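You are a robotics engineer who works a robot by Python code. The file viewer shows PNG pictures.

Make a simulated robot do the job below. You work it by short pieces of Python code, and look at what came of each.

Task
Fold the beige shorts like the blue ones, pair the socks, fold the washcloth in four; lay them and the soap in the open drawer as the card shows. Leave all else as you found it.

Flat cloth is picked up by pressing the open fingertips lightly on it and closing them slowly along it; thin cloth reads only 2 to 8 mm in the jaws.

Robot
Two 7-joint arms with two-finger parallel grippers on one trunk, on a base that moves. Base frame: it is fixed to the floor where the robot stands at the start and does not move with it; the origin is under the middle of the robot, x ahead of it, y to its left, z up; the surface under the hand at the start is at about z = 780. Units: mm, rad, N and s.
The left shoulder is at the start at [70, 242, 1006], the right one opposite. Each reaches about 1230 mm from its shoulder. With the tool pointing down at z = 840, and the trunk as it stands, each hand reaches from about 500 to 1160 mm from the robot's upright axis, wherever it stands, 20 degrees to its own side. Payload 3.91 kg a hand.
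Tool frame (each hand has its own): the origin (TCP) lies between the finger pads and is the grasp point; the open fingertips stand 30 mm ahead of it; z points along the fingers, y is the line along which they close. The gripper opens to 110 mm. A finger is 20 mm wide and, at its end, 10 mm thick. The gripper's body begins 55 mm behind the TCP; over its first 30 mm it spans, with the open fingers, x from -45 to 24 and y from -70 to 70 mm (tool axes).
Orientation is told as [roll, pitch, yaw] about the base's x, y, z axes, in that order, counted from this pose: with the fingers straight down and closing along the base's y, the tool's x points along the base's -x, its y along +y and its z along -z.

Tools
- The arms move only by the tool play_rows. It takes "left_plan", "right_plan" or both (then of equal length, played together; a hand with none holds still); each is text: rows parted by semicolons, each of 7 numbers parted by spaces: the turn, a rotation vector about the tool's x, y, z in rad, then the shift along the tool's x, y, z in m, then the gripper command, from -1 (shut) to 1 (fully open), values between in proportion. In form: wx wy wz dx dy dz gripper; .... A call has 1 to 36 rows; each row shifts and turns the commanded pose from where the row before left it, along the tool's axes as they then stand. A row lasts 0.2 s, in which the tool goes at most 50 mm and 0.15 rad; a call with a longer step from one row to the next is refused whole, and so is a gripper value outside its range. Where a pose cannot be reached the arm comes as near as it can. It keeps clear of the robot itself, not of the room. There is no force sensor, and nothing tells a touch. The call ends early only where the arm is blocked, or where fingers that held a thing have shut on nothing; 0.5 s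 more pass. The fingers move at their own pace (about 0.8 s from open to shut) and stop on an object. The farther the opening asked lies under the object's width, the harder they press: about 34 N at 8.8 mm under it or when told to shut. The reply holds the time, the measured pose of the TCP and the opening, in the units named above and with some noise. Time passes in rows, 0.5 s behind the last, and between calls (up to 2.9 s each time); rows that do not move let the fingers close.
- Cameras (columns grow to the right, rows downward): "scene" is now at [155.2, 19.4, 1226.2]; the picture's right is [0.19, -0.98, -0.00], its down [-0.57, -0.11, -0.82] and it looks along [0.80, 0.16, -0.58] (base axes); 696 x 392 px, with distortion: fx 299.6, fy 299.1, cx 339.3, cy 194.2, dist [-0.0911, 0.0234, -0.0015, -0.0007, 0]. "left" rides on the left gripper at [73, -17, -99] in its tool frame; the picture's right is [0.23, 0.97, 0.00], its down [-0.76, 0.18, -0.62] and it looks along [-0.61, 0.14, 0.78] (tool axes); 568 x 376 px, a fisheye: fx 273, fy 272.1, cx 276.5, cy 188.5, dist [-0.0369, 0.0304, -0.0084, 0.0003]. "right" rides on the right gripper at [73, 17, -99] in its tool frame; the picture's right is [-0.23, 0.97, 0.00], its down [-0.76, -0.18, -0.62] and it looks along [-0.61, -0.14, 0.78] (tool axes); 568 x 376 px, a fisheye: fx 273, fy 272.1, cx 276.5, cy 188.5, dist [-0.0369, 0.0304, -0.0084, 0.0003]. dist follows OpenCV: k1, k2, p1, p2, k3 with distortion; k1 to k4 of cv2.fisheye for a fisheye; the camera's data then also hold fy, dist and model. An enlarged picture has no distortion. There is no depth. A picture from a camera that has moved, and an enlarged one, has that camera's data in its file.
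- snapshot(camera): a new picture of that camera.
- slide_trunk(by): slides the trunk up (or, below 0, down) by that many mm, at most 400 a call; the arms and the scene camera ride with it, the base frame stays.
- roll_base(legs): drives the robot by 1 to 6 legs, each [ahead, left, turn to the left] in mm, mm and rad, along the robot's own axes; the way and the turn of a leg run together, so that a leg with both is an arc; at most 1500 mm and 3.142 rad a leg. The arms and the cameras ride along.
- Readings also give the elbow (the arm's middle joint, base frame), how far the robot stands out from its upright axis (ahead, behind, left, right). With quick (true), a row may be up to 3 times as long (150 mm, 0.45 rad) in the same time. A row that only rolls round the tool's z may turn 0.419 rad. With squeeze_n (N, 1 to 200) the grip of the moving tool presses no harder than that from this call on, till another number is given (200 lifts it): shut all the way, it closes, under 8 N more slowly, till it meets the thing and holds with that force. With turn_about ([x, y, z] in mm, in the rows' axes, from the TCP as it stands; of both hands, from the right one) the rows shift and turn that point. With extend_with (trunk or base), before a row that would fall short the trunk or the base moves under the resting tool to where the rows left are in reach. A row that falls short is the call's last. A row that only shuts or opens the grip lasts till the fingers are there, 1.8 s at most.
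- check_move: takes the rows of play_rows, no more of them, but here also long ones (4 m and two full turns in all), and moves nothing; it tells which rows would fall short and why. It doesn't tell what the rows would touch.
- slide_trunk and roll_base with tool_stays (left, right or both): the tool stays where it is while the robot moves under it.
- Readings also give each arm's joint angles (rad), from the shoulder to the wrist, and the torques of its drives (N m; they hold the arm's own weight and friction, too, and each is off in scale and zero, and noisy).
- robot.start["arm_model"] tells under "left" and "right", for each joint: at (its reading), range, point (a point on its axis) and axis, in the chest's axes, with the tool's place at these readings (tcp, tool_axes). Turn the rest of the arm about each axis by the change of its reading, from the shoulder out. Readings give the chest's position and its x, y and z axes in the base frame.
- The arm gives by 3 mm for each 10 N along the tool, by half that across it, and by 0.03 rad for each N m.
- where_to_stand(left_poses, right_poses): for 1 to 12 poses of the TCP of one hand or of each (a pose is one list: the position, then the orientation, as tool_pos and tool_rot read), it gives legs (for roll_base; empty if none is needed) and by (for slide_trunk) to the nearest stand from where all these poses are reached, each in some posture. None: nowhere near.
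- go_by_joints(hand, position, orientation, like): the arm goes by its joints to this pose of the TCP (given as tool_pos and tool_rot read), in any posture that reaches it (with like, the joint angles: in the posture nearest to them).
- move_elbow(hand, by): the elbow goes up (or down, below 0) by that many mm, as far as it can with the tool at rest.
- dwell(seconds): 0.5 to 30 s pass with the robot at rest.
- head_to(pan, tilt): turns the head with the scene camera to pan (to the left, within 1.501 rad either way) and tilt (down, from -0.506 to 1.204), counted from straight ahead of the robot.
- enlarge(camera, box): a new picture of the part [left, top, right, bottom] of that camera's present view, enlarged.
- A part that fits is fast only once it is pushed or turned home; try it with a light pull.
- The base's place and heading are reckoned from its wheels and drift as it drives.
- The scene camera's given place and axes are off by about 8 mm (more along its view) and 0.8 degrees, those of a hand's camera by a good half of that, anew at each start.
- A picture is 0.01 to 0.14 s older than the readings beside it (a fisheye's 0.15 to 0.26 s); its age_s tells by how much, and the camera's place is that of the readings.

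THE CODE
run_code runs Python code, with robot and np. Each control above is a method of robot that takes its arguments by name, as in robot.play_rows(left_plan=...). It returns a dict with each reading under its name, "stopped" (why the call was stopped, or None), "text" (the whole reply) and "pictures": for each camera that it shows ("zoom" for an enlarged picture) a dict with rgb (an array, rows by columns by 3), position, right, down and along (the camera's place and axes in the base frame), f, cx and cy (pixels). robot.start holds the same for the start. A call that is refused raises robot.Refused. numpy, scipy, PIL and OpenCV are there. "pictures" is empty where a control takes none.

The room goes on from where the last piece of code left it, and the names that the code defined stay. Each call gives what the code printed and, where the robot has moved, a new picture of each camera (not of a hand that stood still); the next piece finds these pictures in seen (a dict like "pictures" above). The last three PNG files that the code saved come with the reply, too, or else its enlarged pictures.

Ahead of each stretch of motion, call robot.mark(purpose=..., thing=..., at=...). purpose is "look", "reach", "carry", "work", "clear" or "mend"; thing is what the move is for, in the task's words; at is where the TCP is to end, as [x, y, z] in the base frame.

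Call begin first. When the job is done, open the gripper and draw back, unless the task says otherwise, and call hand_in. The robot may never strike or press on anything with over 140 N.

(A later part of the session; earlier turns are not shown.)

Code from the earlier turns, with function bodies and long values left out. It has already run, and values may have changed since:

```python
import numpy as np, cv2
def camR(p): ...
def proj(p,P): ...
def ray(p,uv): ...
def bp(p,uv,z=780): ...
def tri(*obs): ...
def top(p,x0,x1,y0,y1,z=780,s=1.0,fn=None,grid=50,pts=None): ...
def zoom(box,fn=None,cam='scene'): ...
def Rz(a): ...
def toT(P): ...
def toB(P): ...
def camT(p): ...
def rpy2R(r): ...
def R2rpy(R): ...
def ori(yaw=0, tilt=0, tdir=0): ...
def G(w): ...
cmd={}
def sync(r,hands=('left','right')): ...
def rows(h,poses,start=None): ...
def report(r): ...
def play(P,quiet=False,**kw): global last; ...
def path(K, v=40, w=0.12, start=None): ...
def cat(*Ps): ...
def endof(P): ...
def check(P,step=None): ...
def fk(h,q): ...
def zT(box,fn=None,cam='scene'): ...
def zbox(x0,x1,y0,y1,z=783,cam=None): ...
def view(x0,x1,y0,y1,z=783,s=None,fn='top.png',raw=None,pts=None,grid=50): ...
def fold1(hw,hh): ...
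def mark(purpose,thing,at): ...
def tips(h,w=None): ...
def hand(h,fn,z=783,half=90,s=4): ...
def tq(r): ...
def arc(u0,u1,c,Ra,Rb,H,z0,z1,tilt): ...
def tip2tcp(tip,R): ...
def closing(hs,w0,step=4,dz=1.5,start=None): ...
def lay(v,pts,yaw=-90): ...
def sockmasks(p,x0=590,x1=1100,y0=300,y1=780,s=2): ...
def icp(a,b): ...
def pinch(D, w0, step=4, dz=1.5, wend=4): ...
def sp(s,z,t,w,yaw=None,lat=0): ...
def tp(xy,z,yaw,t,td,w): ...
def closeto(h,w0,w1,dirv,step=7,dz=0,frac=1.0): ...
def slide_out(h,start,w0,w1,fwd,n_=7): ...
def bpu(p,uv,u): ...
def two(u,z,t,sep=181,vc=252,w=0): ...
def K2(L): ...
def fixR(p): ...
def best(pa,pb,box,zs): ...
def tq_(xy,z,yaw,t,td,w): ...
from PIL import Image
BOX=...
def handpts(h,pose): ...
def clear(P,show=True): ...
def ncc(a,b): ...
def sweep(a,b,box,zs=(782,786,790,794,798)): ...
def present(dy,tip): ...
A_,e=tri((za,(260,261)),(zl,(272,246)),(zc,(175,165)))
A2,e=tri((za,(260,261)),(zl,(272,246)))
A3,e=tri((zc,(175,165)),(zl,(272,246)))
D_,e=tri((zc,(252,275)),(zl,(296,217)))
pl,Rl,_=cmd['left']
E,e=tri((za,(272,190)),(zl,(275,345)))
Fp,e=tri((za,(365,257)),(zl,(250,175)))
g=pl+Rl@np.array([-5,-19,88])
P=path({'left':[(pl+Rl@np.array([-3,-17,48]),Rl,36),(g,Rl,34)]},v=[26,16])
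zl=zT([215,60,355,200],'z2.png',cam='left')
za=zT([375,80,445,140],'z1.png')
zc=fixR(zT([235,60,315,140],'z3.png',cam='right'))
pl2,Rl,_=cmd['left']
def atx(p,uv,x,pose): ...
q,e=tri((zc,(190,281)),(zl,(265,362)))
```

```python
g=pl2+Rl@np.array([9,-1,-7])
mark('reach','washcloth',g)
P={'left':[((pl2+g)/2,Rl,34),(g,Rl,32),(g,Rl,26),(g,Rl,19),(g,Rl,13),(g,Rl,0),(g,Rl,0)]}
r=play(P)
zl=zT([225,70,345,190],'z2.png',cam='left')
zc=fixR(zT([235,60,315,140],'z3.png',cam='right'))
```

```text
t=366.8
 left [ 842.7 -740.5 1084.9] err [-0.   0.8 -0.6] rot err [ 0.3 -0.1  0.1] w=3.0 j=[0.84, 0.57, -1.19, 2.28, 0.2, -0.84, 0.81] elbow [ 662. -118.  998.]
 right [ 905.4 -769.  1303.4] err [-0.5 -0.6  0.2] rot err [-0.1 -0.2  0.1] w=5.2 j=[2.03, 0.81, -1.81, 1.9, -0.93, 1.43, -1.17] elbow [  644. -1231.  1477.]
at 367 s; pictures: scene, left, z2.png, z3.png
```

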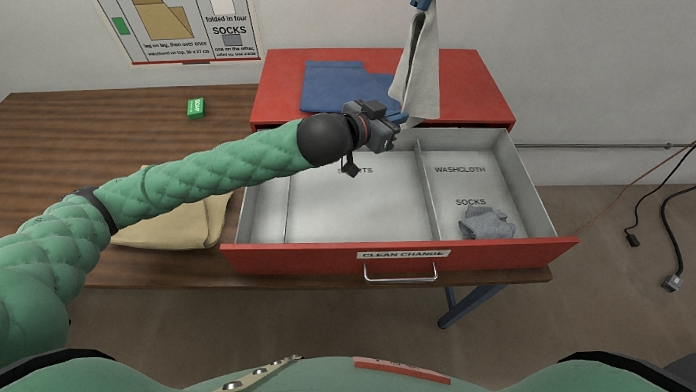

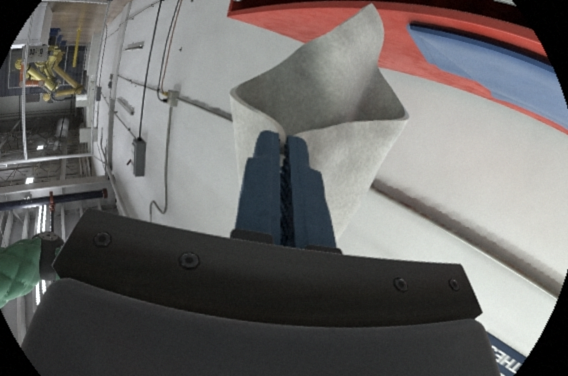

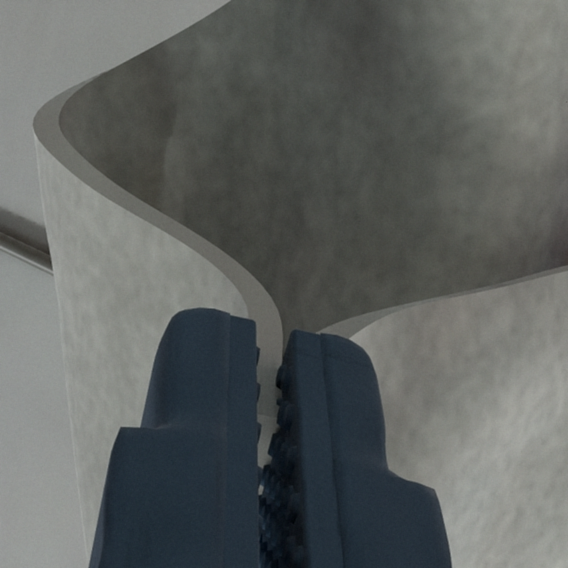

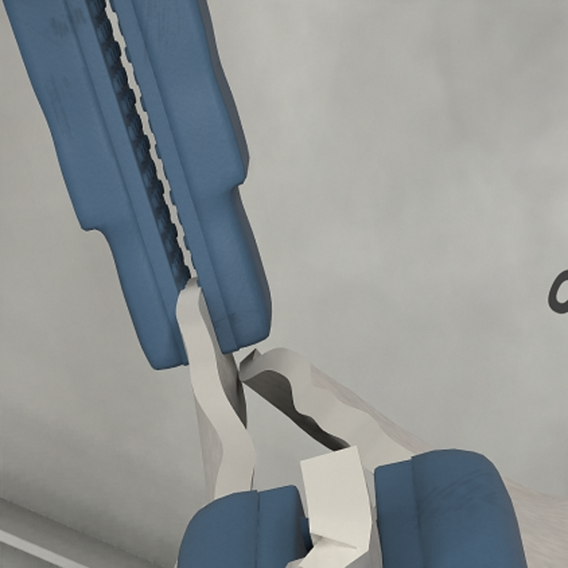

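```python
def k2(u,v,z,yaw,tu,tv,w=0): return tq_([u,v],z,yaw,np.hypot(tu,tv),np.degrees(np.arctan2(tv,tu)),w)
def tipof(q): return q[0]+30*q[1][:,2]
def seps(P): return [round(float(np.linalg.norm(tipof(a)-tipof(b)))) for a,b in zip(P['left'],P['right'])]
P=path({'left':[tq_([790,-790],1125,-35,48,-45,0),k2(718,-895,1125,0,-10,-5)],
        'right':[k2(925,-810,1235,-105,-2,14),k2(940,-895,1128,-180,8,-5)]},v=30,w=0.11)
clear(P); print(seps(P)); r=check(P)
if 'every row' in r['text']:
    mark('mend','washcloth',P['left'][-1][0])
    r=play(P)
    za=zT([390,40,560,230],'z1.png')
```

```text
{'hands': (80.7, 18)}
[196, 190, 184, 178, 174, 172, 172, 174, 176, 179, 181, 184, 186, 189, 193, 196, 201, 205, 209, 214, 218, 222]
every row is in reach
t=371.9
 left [ 723.8 -891.5 1153.6] err [ 0.6  0.9 -0.8] rot err [0.2 0.  0.2] w=2.8 j=[1.37, 0.04, -1.32, 1.89, 1.59, -1.73, 1.86] elbow [ 829. -397. 1209.]
 right [ 936.  -892.6 1157.7] err [ 0.2 -0.2  0.1] rot err [-0.1  0.1  0.2] w=5.0 j=[2.12, 0.87, -2.16, 2.04, -1.5, 1.29, 1.05] elbow [  608. -1258.  1483.]
at 372 s; pictures: scene, right, left, z1.png
```

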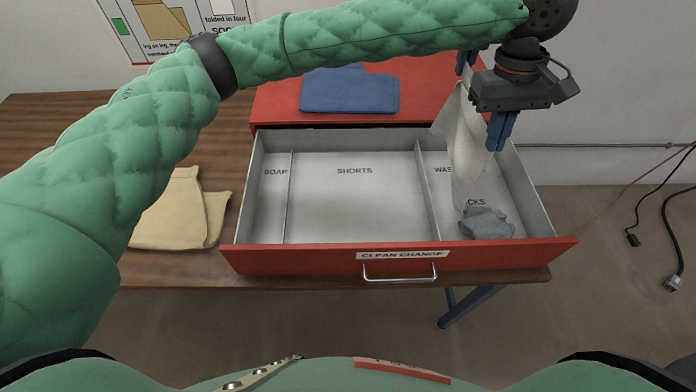

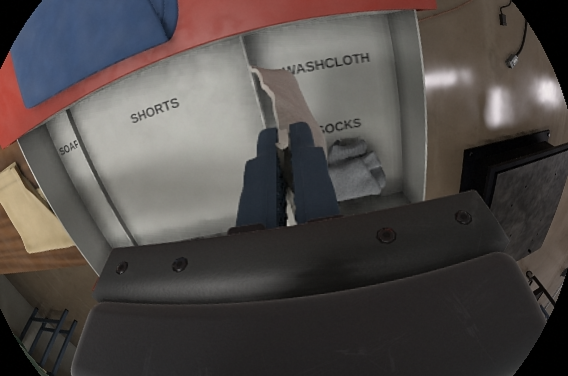

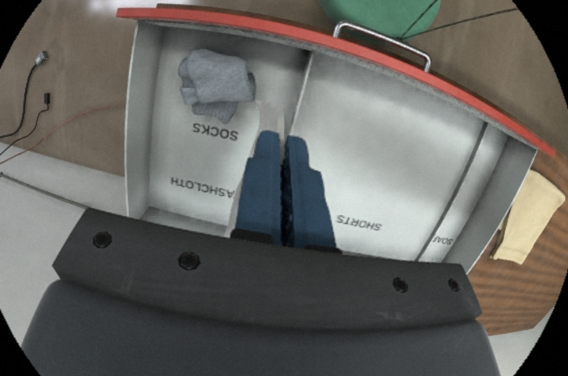

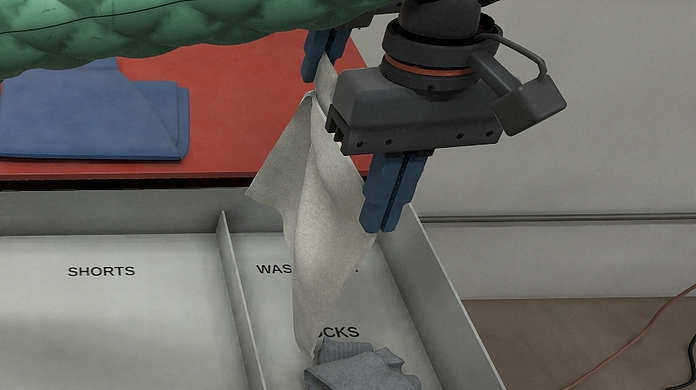

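```python
prt=fixR(camT(seen['right'])); plt_=camT(seen['left'])
Dq,e=tri((za,(247,193)),(prt,(252,70))); print(Dq,e)
Cq,e=tri((za,(312,357)),(plt_,(256,102))); print(Cq,e)
zb=zT([425,45,505,150],'z1.png')
zc=fixR(zT([230,50,350,170],'z3.png',cam='right'))
```

```text
[ 972.9 -877.   927.9] [array([-1.2, -0.4]), array([1.5, 0.2])]
[ 742.6 -932.1  861.9] [array([-1.7, -1.3]), array([-0.9, -1.4])]
at 374 s; pictures: z1.png, z3.png
```

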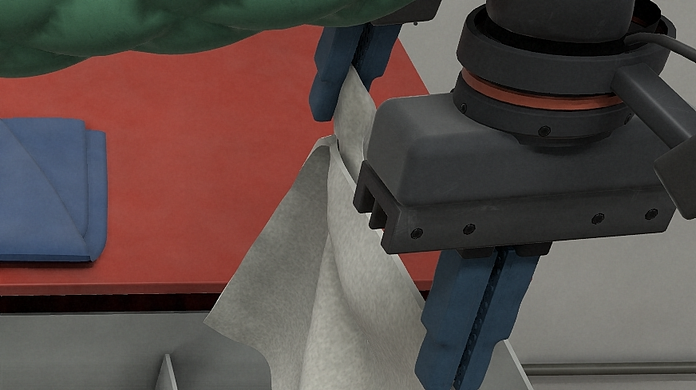

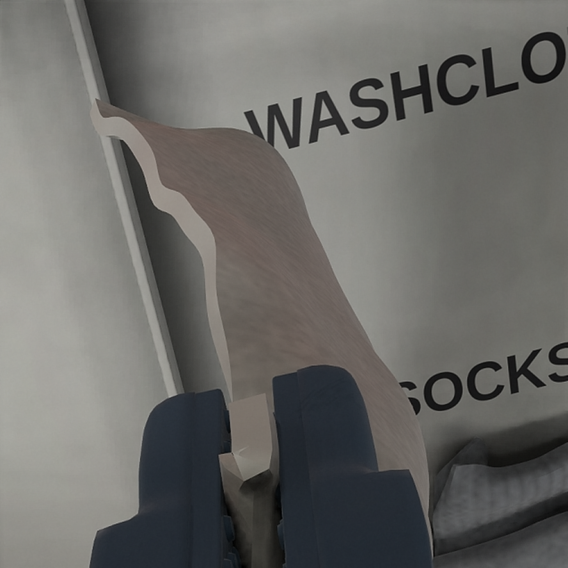

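```python
KL=[k2(716,-875,1085,0,-10,-5),k2(712,-800,1040,0,-11,-8),k2(711,-700,952,0,-12,-13),k2(711,-610,868,0,-13,-17),k2(711,-535,808,0,-13,-18)]
KR=[k2(943,-878,1062,-180,8,-5),k2(945,-800,1005,-180,8,-8),k2(947,-700,925,-180,8,-15),k2(948,-615,855,-180,9,-24),k2(948,-548,810,-180,9,-28)]
P=path({'left':KL,'right':KR},v=[22,28,30,28,22])
clear(P); print(seps(P)); r=check(P)
if 'every row' in r['text']:
    mark('mend','washcloth',P['left'][-1][0])
    r=play(P)
    pv=view(660,1030,-880,-470,z=801,raw='z1.png')
```

```text
{('left', 'front'): (21.2, 21), ('left', 'sdiv'): (26.9, 21), ('left', 'lwall'): (35.4, 21), ('right', 'cab'): (12.1, 21), ('right', 'back'): (24.9, 21), ('right', 'lwall'): (26.3, 21), ('right', 'sdiv'): (36.4, 21), 'hands': (87.9, 0)}
[223, 225, 227, 229, 231, 233, 235, 236, 237, 237, 237, 238, 238, 238, 237, 237, 237, 237, 237, 237, 237, 237]
every row is in reach
t=378.4
 left [ 717.  -522.3  837. ] err [-0.7  3.5  1.2] rot err [-0.2 -0.2  0.2] w=3.0 j=[0.9, 0.87, -1.45, 2.19, 1.29, -1.25, 1.28] elbow [ 603.    9. 1076.]
 right [ 942.4 -531.7  836.4] err [-1.1  2.2  0.3] rot err [ 0.3 -0.2 -0.3] w=5.0 j=[1.63, -0.0, -2.24, 1.54, -1.68, 1.38, 1.57] elbow [ 830. -837. 1315.]
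at 378 s; pictures: scene, right, left, z1.png, top.png
```

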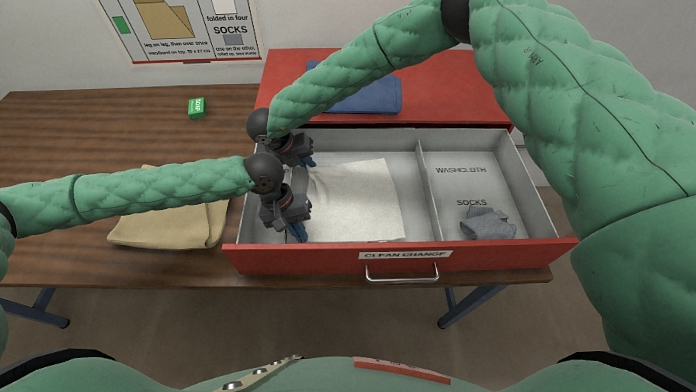

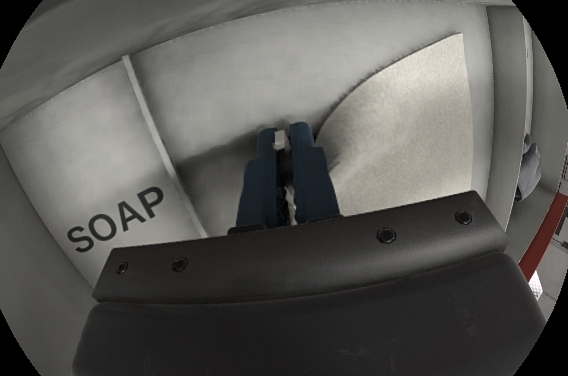

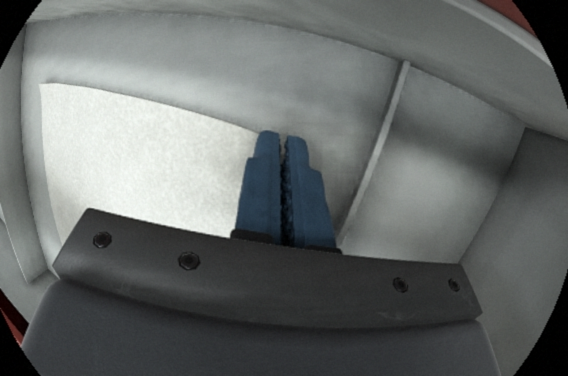

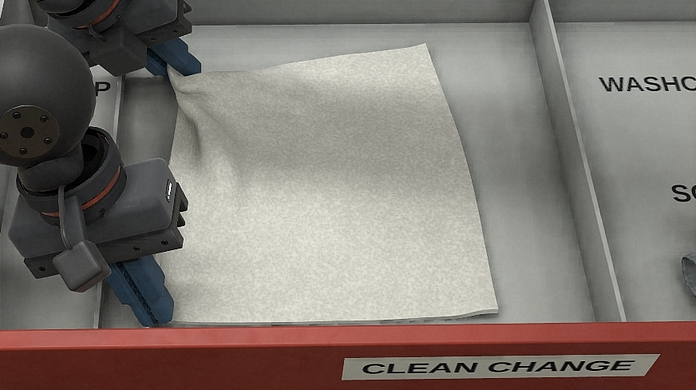

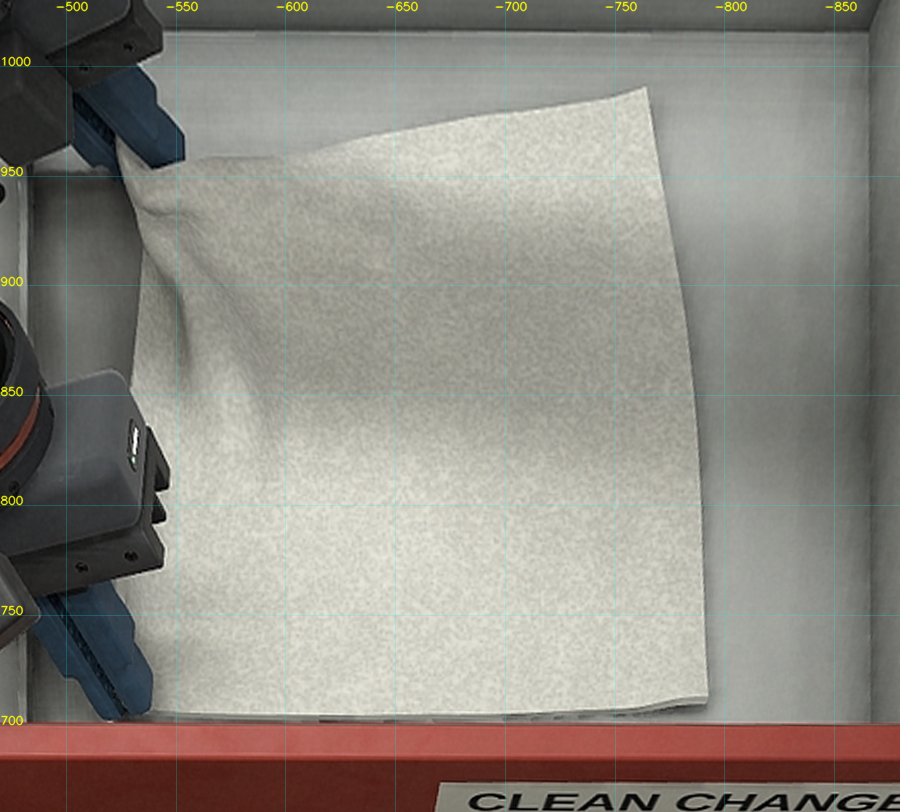

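```python
KL=[k2(711,-530,814,0,-13,-18,28),k2(713,-526,845,0,-13,-15,50),k2(735,-640,872,0,-10,0,64)]
KR=[k2(950,-540,818,-180,9,-28,30),k2(952,-528,855,-180,9,-22,52),k2(955,-640,875,-180,8,0,64)]
P=path({'left':KL,'right':KR},v=[4,14,30])
clear(P); r=check(P)
if 'every row' in r['text']:
    mark('reach','washcloth',P['left'][-1][0])
    r=play(P)
    pv=view(660,1030,-880,-470,z=801,raw='z1.png')
    pl_=camT(seen['left']) ; 
    r=robot.snapshot(camera='left'); pl_=camT(r['pictures']['left'])
    r=robot.snapshot(camera='right'); pr_=fixR(camT(r['pictures']['right']))
    Image.fromarray(np.hstack([top(q,660,1030,-850,-470,z=801,s=2) for q in (pl_,pr_)])).save('top2.png')
```

```text
{('left', 'front'): (22.3, 0), ('left', 'lwall'): (33.7, 2), ('left', 'sdiv'): (12.9, 3), ('right', 'back'): (26.3, 0), ('right', 'cab'): (11.2, 2), ('right', 'lwall'): (21.5, 2), ('right', 'sdiv'): (15.6, 3), 'hands': (85.9, 11)}
every row is in reach
t=381.2
 left [ 739.7 -639.   901. ] err [-0.6  1.  -0.5] rot err [0.4 0.1 0.3] w=64.0 j=[1.09, 0.53, -1.51, 2.12, 1.29, -1.63, 1.59] elbow [ 730. -139. 1083.]
 right [ 950.6 -639.7  904.6] err [-0.2  0.3 -0.1] rot err [0.2 0.1 0.2] w=64.5 j=[1.69, 0.42, -2.12, 1.83, -1.76, 1.03, 1.45] elbow [  791. -1057.  1347.]
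at 381 s; pictures: scene, right, left, z1.png, top.png, top2.png
```

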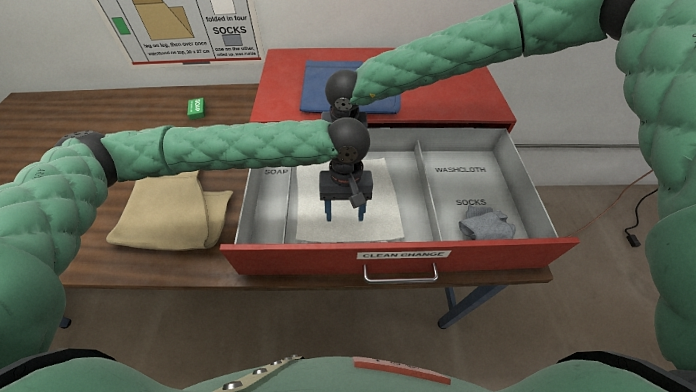

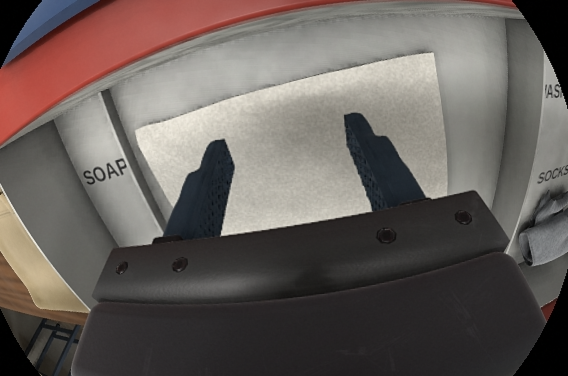

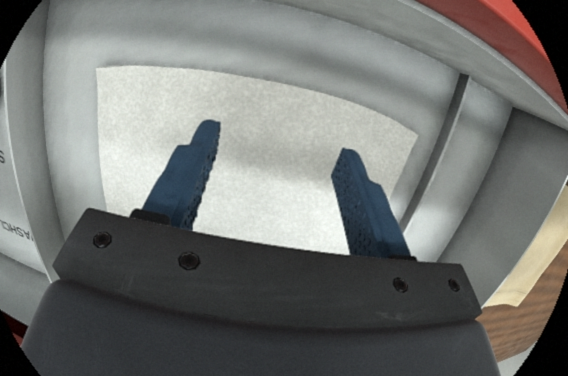

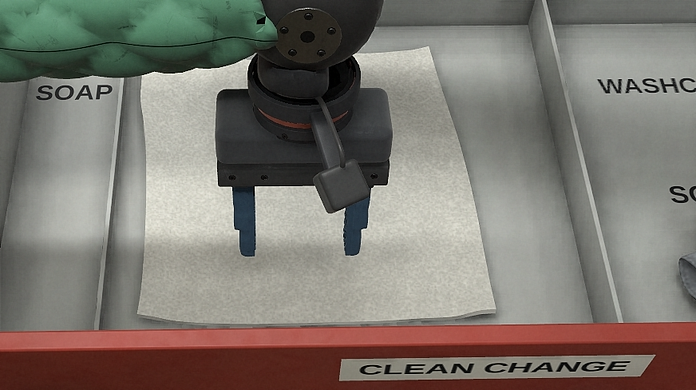

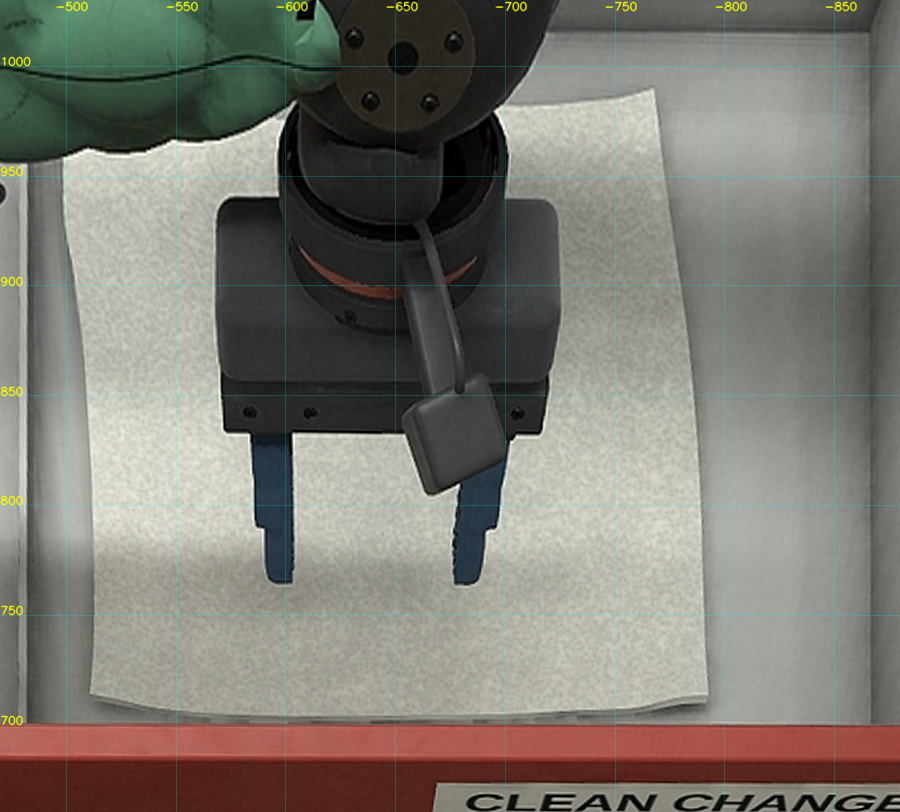

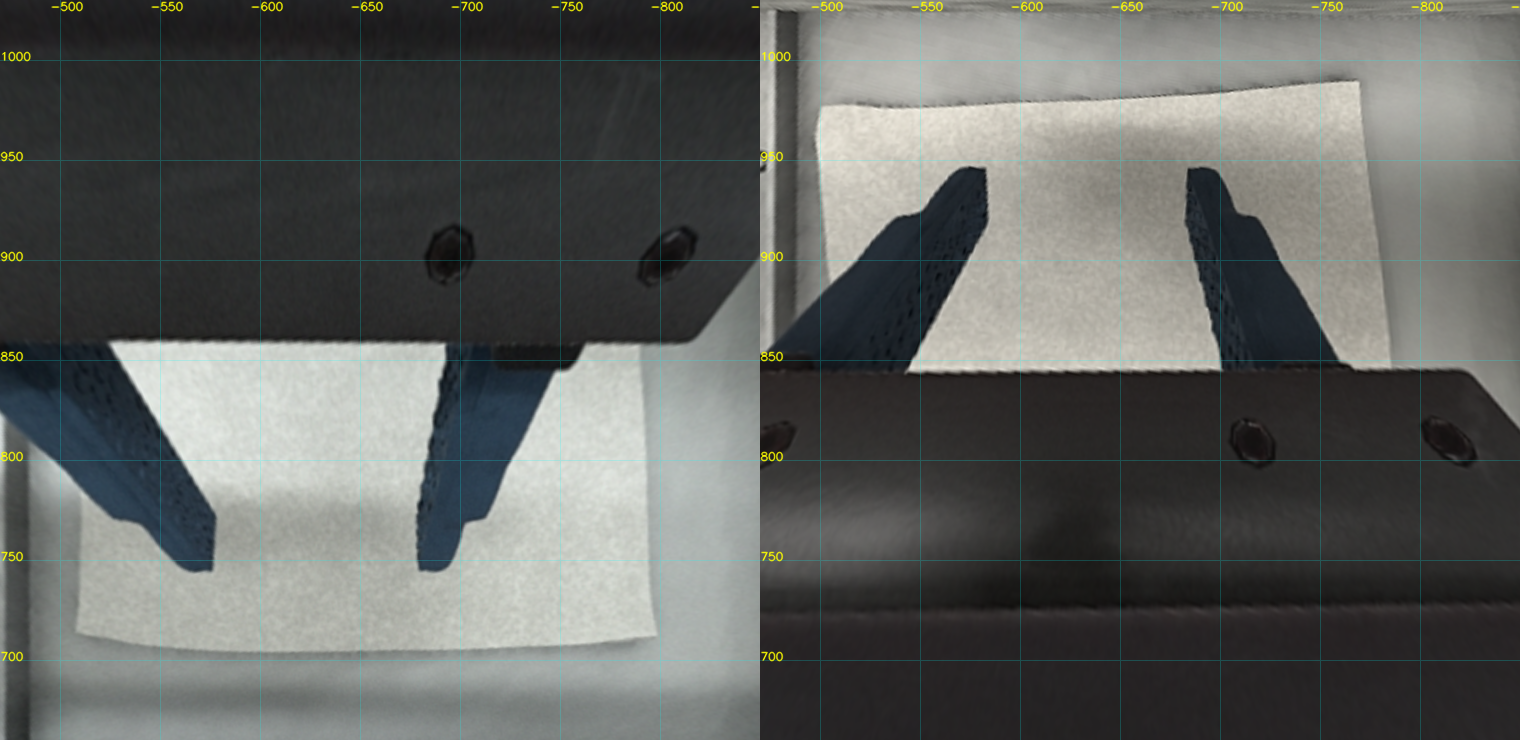

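```python
zz=zT([420,105,520,145],'z2.png')
g_=zz['rgb'].astype(float); col=g_[:,300:340].mean(1); 
dr=np.diff(col[:,0]); rows_=np.argsort(dr)[:4]; print(rows_, [bp(zz,np.array([[320.,rr]]),922)[0].round() for rr in rows_])
KL=[k2(737,-650,830,1,-8,0,66),k2(737,-651,799,1,-8,0,66)]
KR=[k2(950,-638,830,-175,9,0,66),k2(950,-638,799,-175,9,0,66)]
P=path({'left':KL,'right':KR},v=[22,12])
clear(P); r=check(P)
```

```text
[185 184 167 166] [array([1011., -996.,  922.]), array([1012., -997.,  922.]), array([1023., -999.,  922.]), array([ 1024., -1000.,   922.])]
{('left', 'front'): (17.4, 5), ('right', 'cab'): (8.5, 5), ('right', 'back'): (29.0, 5), 'hands': (76.9, 2)}
every row is in reach
at 381 s; pictures: scene, z2.png
```

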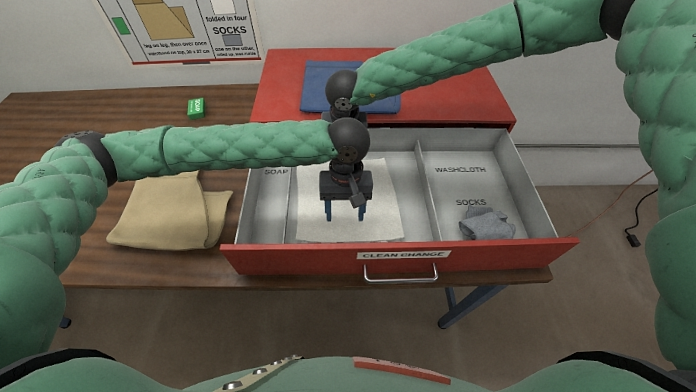

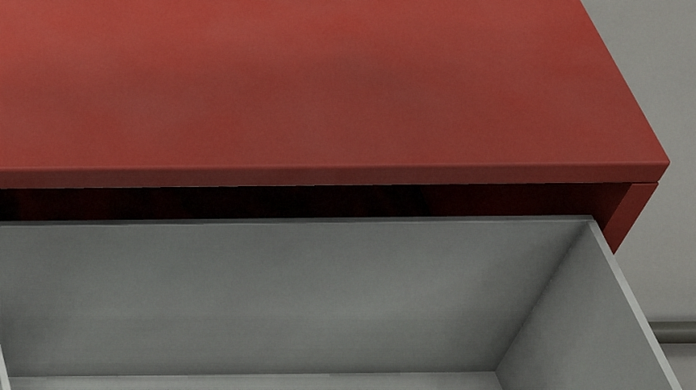

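```python
BOX['cab']=(1024,1400,-1160,-360,905,923)
KL=[k2(736,-650,830,1,-8,0,66),k2(736,-651,799,1,-8,0,66)]
KR=[k2(948,-638,830,-175,13,0,66),k2(948,-638,799.5,-175,13,0,66)]
P=path({'left':KL,'right':KR},v=[22,12])
clear(P); r=check(P)
if 'every row' in r['text']:
    mark('reach','washcloth',P['left'][-1][0])
    r=play(P); tq(r)
```

```text
{('left', 'front'): (16.7, 5), ('right', 'cab'): (12.3, 5), ('right', 'back'): (35.7, 5), 'hands': (67.1, 2)}
every row is in reach
t=383.0
 left [ 739.9 -648.6  832.7] err [-0.3  2.4  4. ] rot err [-0.   0.   0.1] w=64.0 j=[1.03, 0.51, -1.57, 2.05, 1.16, -1.55, 1.58] elbow [ 721. -150. 1054.]
 right [ 941.2 -637.   832.8] err [-0.   1.   4.1] rot err [ 0.5 -0.   0.1] w=64.2 j=[1.61, 0.38, -2.19, 1.81, -1.97, 0.95, 1.51] elbow [  799. -1041.  1307.]
{'left': [33.9, 7.3, 11.7, 5.5, -0.4, 0.2, -0.4], 'right': [30.3, -3.9, 12.8, 3.7, 0.8, -0.1, 0.1]}
at 383 s; pictures: scene, right, left
```

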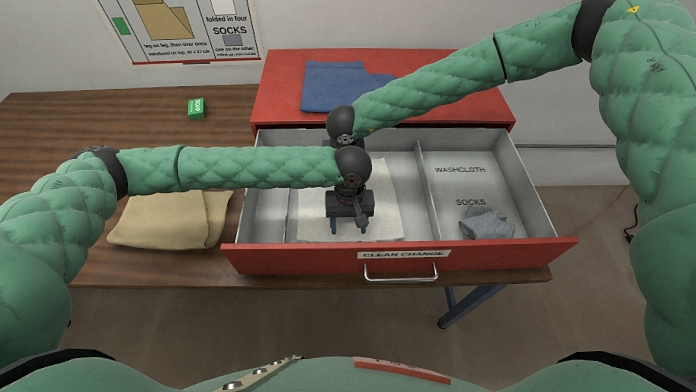

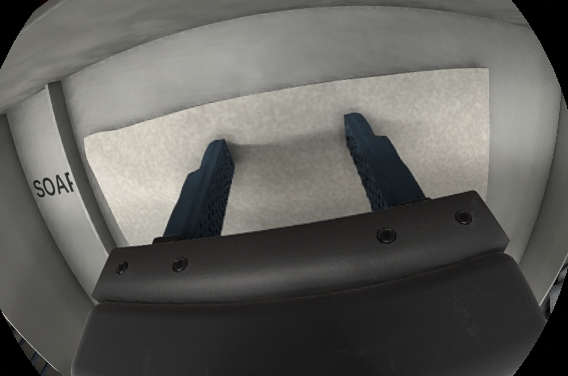

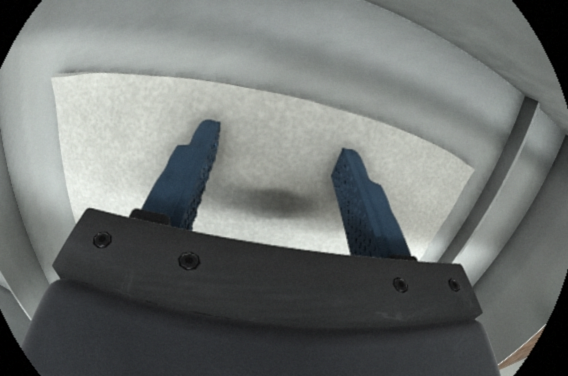

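```python
pl_=camT(seen['left']); pr_=fixR(camT(seen['right']))
for n,p_,uvs in (('left',pl_,[(52,77),(474,168),(220,122),(345,148)]),('right',pr_,[(84,137),(489,69),(224,140),(346,114)])):
    print(n,bp(p_,np.array(uvs,float),802).round(1).tolist())
mark('work','washcloth',cmd['left'][0])
P=pinch({'left':None,'right':None},66,step=5,dz=2.0)
r=play(P)
pv=view(660,1030,-880,-470,z=801,raw='z1.png',fn=None)
```

```text
left [[713.6, -798.1, 802.0], [711.1, -507.2, 802.0], [727.1, -682.0, 802.0], [725.6, -611.2, 802.0]]
right [[979.0, -500.7, 802.0], [989.8, -769.0, 802.0], [957.6, -602.9, 802.0], [963.9, -671.3, 802.0]]
t=397.0
 left [ 740.4 -649.   833.1] err [0.3 2.  2.4] rot err [0.1 0.2 0.4] w=7.0 j=[1.03, 0.51, -1.57, 2.05, 1.16, -1.56, 1.58] elbow [ 721. -151. 1053.]
 right [ 940.9 -636.7  833. ] err [-0.4  1.3  2.3] rot err [ 0.1 -0.2  0.3] w=6.8 j=[1.62, 0.38, -2.19, 1.82, -1.98, 0.96, 1.51] elbow [  799. -1041.  1308.]
at 397 s; pictures: scene, right, left, z1.png
```

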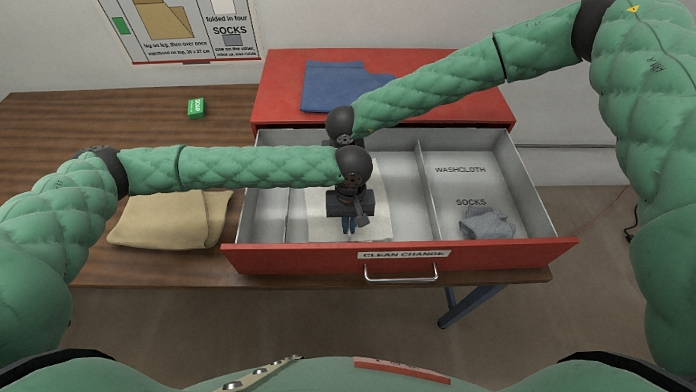

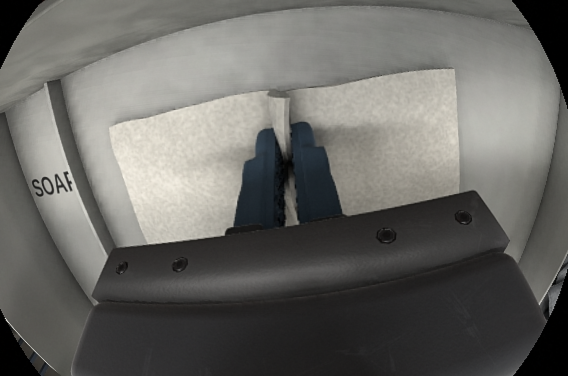

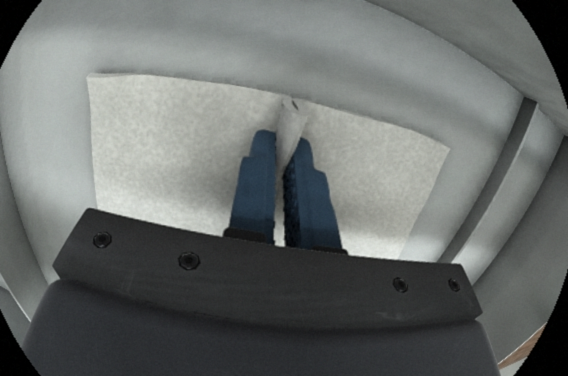

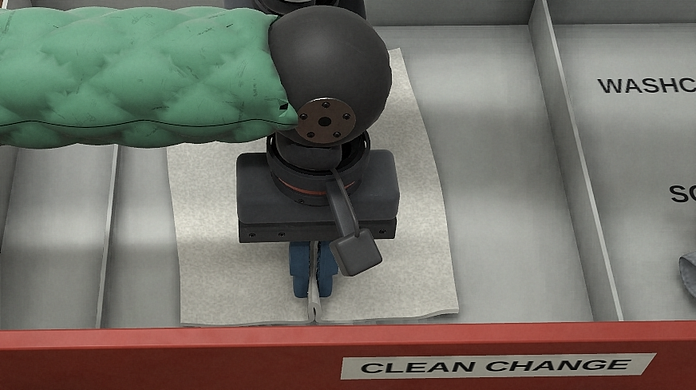

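```python
def pair(v,z,tv,w=0,s=1.0): return k2(734,v,z,0,-10,tv,w),k2(948,v+4,z,-180,13,tv,w)
L=[(k2(736,-640,860,1,-8,0),k2(948,-630,860,-176,13,0)),pair(-560,945,2),pair(-462,950,6),pair(-458,922,10)]
P1=path(K2(L),v=[22,34,34,20])
L=[pair(-520,908,15),pair(-600,893,20),pair(-680,858,24),pair(-742,826,26),pair(-785,811,26)]
P2=path(K2(L),v=[26,28,28,24,20],start=endof(P1))
P=cat(P1,P2)
clear(P); print(seps(P)); r=check(P)
if 'every row' in r['text']:
    mark('work','washcloth',P['left'][-1][0])
    r=play(P)
    pv=view(660,1030,-880,-520,z=806,raw='z1.png')
```

```text
{('left', 'front'): (11.1, 27), ('left', 'div'): (2.3, 26), ('right', 'cab'): (8.2, 25), ('right', 'back'): (18.8, 27), ('right', 'div'): (0.0, 26), 'hands': (64.0, 27)}
[212, 212, 212, 212, 213, 214, 214, 214, 214, 214, 214, 214, 214, 214, 214, 214, 214, 214, 214, 214, 214, 214, 214, 214, 214, 214, 214, 214]
every row is in reach
t=403.2
 left [ 739.4 -795.9  837.4] err [ 0.4  2.2 -0.1] rot err [0.  0.1 0.2] w=6.0 j=[1.28, 0.04, -1.84, 1.7, 1.48, -1.75, 1.75] elbow [ 812. -394. 1140.]
 right [ 941.3 -794.5  837.8] err [-0.2 -0.5  0.6] rot err [0.  0.2 0.1] w=6.2 j=[1.56, 0.81, -2.15, 1.89, -1.81, 0.51, 1.14] elbow [  676. -1237.  1282.]
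at 403 s; pictures: scene, right, left, z1.png, top.png
```

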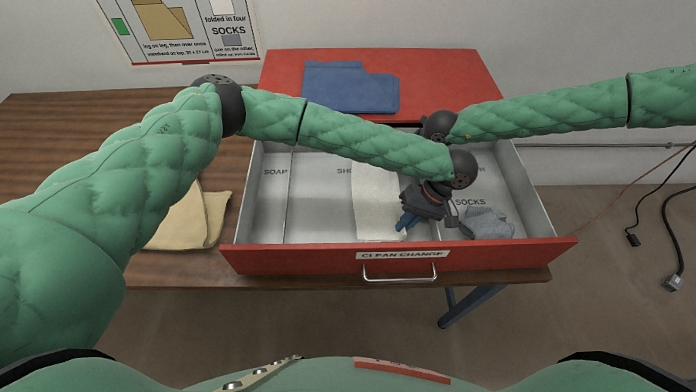

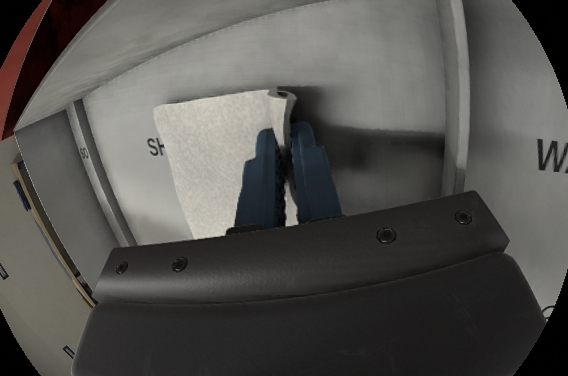

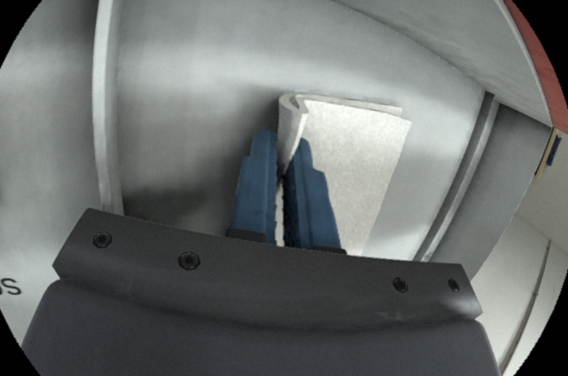

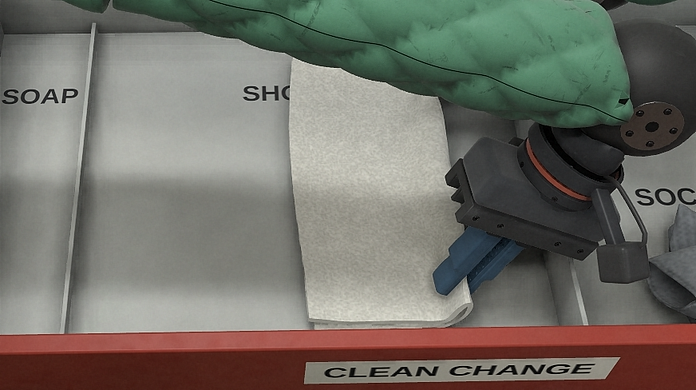

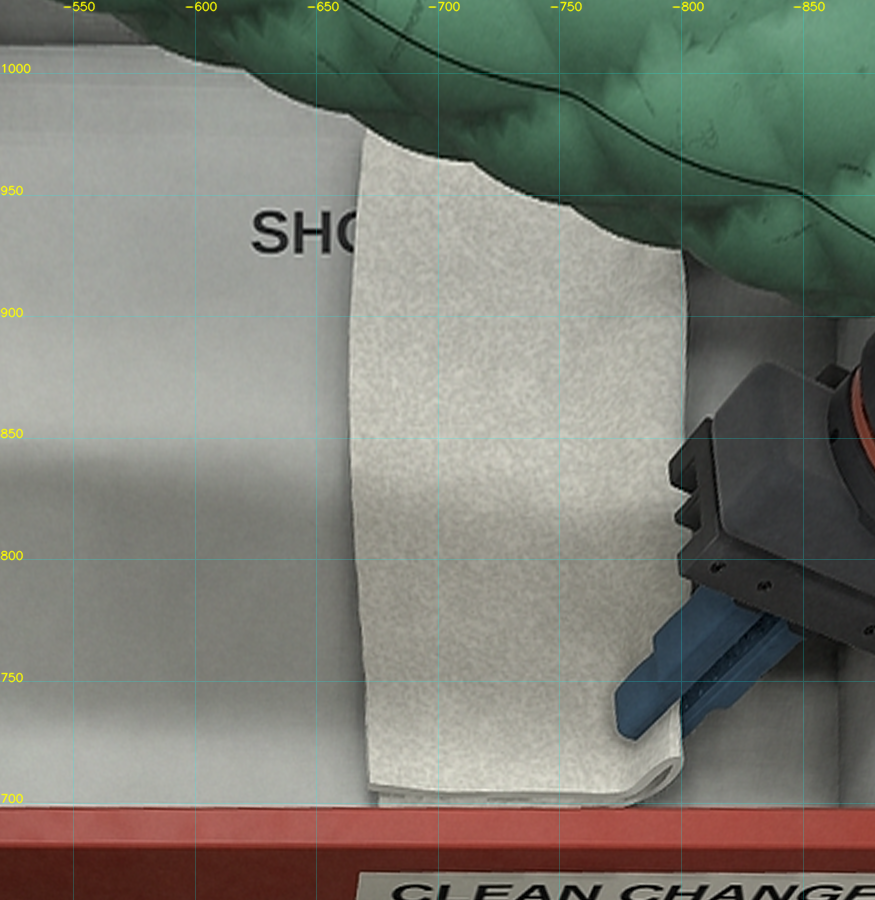

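```python
def side(u,z,tu,w,vc=-736,sep=94,ln=9): return k2(u,vc+sep/2,z,-90,tu,-ln,w),k2(u,vc-sep/2,z,-270,tu,ln,w)
L=[pair(-787,819,26,22),pair(-797,840,25,30),pair(-802,885,18,36),
   (k2(765,-700,905,-42,-5,0,55),k2(925,-815,905,-222,8,12,60)),
   (k2(843,-689,860,-90,0,-9,76),k2(843,-783,860,-270,0,9,84))]
P=path(K2(L),v=[6,12,22,34,30],w=0.13)
c=clear(P); r=check(P); print(len(P['left']))
```

```text
{('left', 'front'): (11.4, 0), ('left', 'div'): (12.1, 0), ('right', 'back'): (22.0, 0), ('right', 'cab'): (8.2, 0), ('right', 'div'): (7.4, 0), 'hands': (31.7, 19)}
every row is in reach
20
at 403 s; pictures: scene
```

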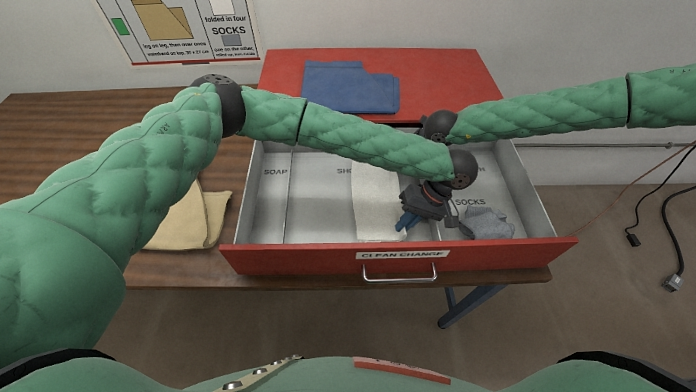

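```python
L2=[side(843,800,0,0),side(850,960,0,0,vc=-760),side(960,975,20,0,vc=-960),side(985,905,30,0,vc=-990),side(935,865,30,0,vc=-990),side(887,816,30,0,vc=-990)]
Pn=path(K2(L2),v=40,start=endof(P))
clear(Pn); r=check(cat(P,Pn))
```

```text
{('left', 'back'): (33.6, 15), ('left', 'cab'): (30.6, 15), ('left', 'div'): (37.2, 20), ('right', 'back'): (33.6, 15), ('right', 'cab'): (30.6, 15), ('right', 'rwall'): (8.4, 19), 'hands': (24.9, 16)}
every row is in reach
at 403 s; pictures: scene
```

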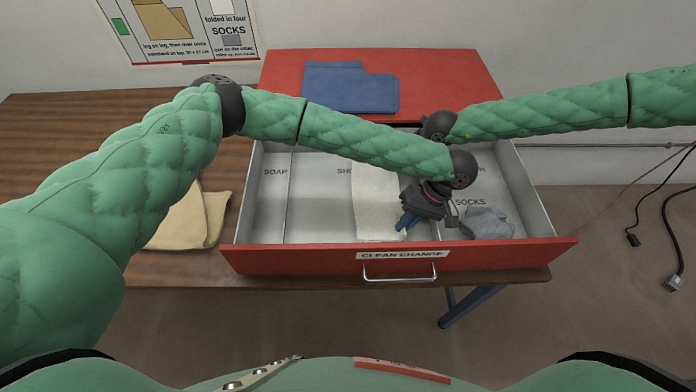

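```python
mark('reach','washcloth',P['left'][-1][0])
r=play(P)
pv=view(680,1020,-880,-600,z=806,raw='z1.png',fn=None)
r=robot.snapshot(camera='left'); pl_=camT(r['pictures']['left'])
r=robot.snapshot(camera='right'); pr_=fixR(camT(r['pictures']['right']))
Image.fromarray(np.hstack([top(q,680,1020,-860,-620,z=806,s=2.2) for q in (pl_,pr_,pv)])).save('top2.png')
```

```text
t=408.3
 left [ 843.2 -682.9  889.8] err [0.2 1.4 0.2] rot err [0.3 0.1 0.2] w=76.5 j=[1.4, 0.47, -1.82, 1.96, 1.29, -1.18, -0.01] elbow [ 789. -170. 1212.]
 right [ 843.8 -787.6  889.2] err [ 0.8  0.1 -0.4] rot err [0.1 0.  0.1] w=84.0 j=[1.62, 0.81, -2.11, 2.08, -1.76, 0.96, 2.85] elbow [  679. -1236.  1309.]
at 408 s; pictures: scene, right, left, z1.png, top2.png
```

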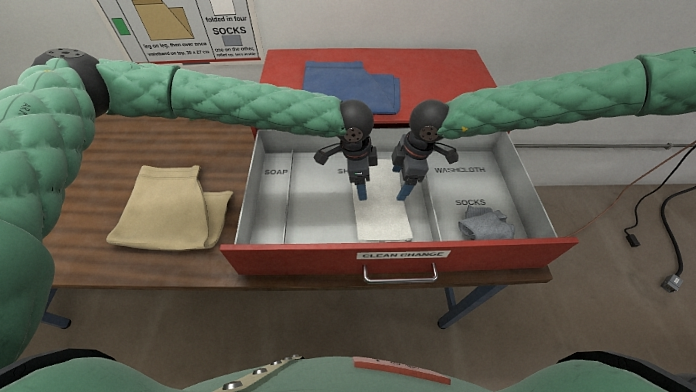

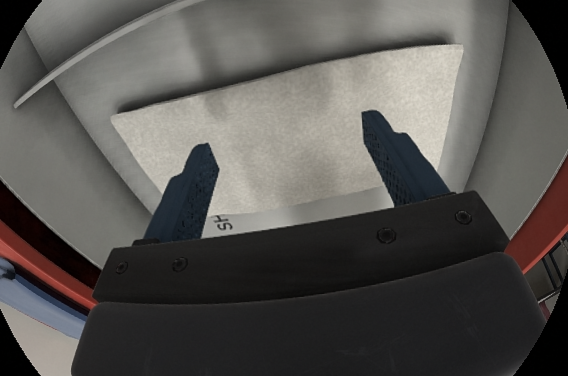

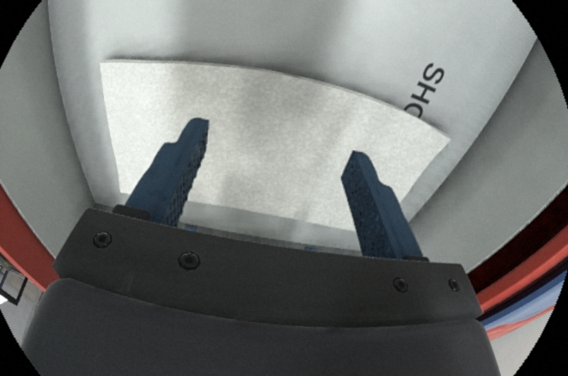

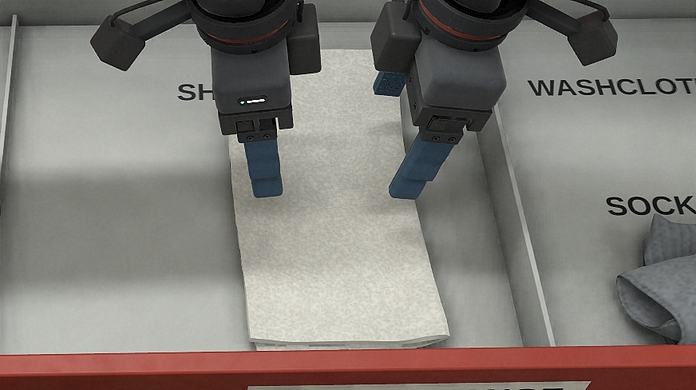

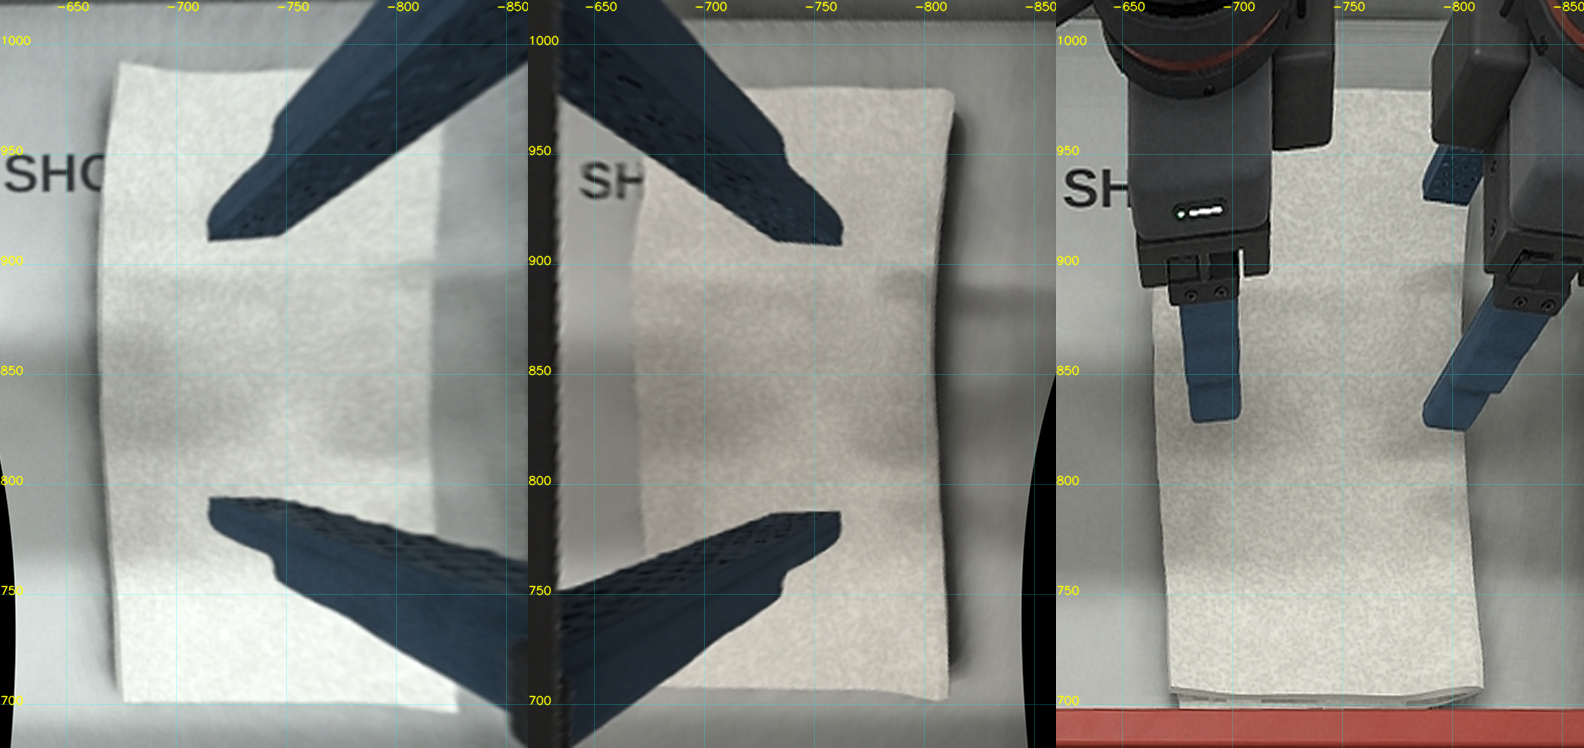

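```python
L=[side(846,828,0,84,vc=-739),side(846,803,0,84,vc=-739)]
P=path(K2(L),v=[20,12]); c=clear(P)
mark('reach','washcloth',P['left'][-1][0])
r=play(P)
ez={h:(toT(r[h+'_tool_pos'])-cmd[h][0])[2] for h in cmd}; print(ez)
if min(ez.values())>2 and max(ez.values())<7:
    mark('work','washcloth',cmd['left'][0])
    wr=[76,68,60,52,44,36,28,20,13,0,0,0]; wl=[81,75,68,60,52,44,36,28,20,13,0,0]
    P={h:[(cmd[h][0]+[0,0,1.5*(i+1)/12],cmd[h][1],w) for i,w in enumerate(ws)] for h,ws in (('left',wl),('right',wr))}
    r=play(P)
    pv=view(680,1020,-880,-600,z=806,raw='z1.png',fn=None)
    zl=zT([190,30,400,240],'z2.png',cam='left'); zc=zT([180,30,390,240],'z3.png',cam='right')
```

```text
{'hands': (31.7, 1)}
t=409.8
 left [ 846.1 -685.9  835.9] err [0.1 1.5 3.3] rot err [0.4 0.1 0.2] w=83.2 j=[1.35, 0.44, -1.86, 1.89, 1.24, -1.13, -0.02] elbow [ 788. -182. 1184.]
 right [ 846.3 -790.1  835.1] err [0.3 0.6 2.5] rot err [0.2 0.  0.1] w=84.0 j=[1.51, 0.8, -2.08, 2.02, -1.83, 0.95, 2.83] elbow [  680. -1231.  1265.]
{'left': np.float64(3.2693497821458095), 'right': np.float64(2.4693497821459687)}
t=414.4
 left [ 846.4 -685.8  836.5] err [0.4 1.5 2.4] rot err [-0.1 -0.1  0.1] w=11.5 j=[1.34, 0.45, -1.85, 1.9, 1.24, -1.12, -0.03] elbow [ 788. -180. 1183.]
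 right [ 846.7 -790.1  836.5] err [0.7 0.6 2.4] rot err [0.2 0.1 0.1] w=13.2 j=[1.51, 0.8, -2.07, 2.02, -1.82, 0.95, 2.83] elbow [  679. -1232.  1264.]
at 414 s; pictures: scene, right, left, z1.png, z2.png, z3.png
```

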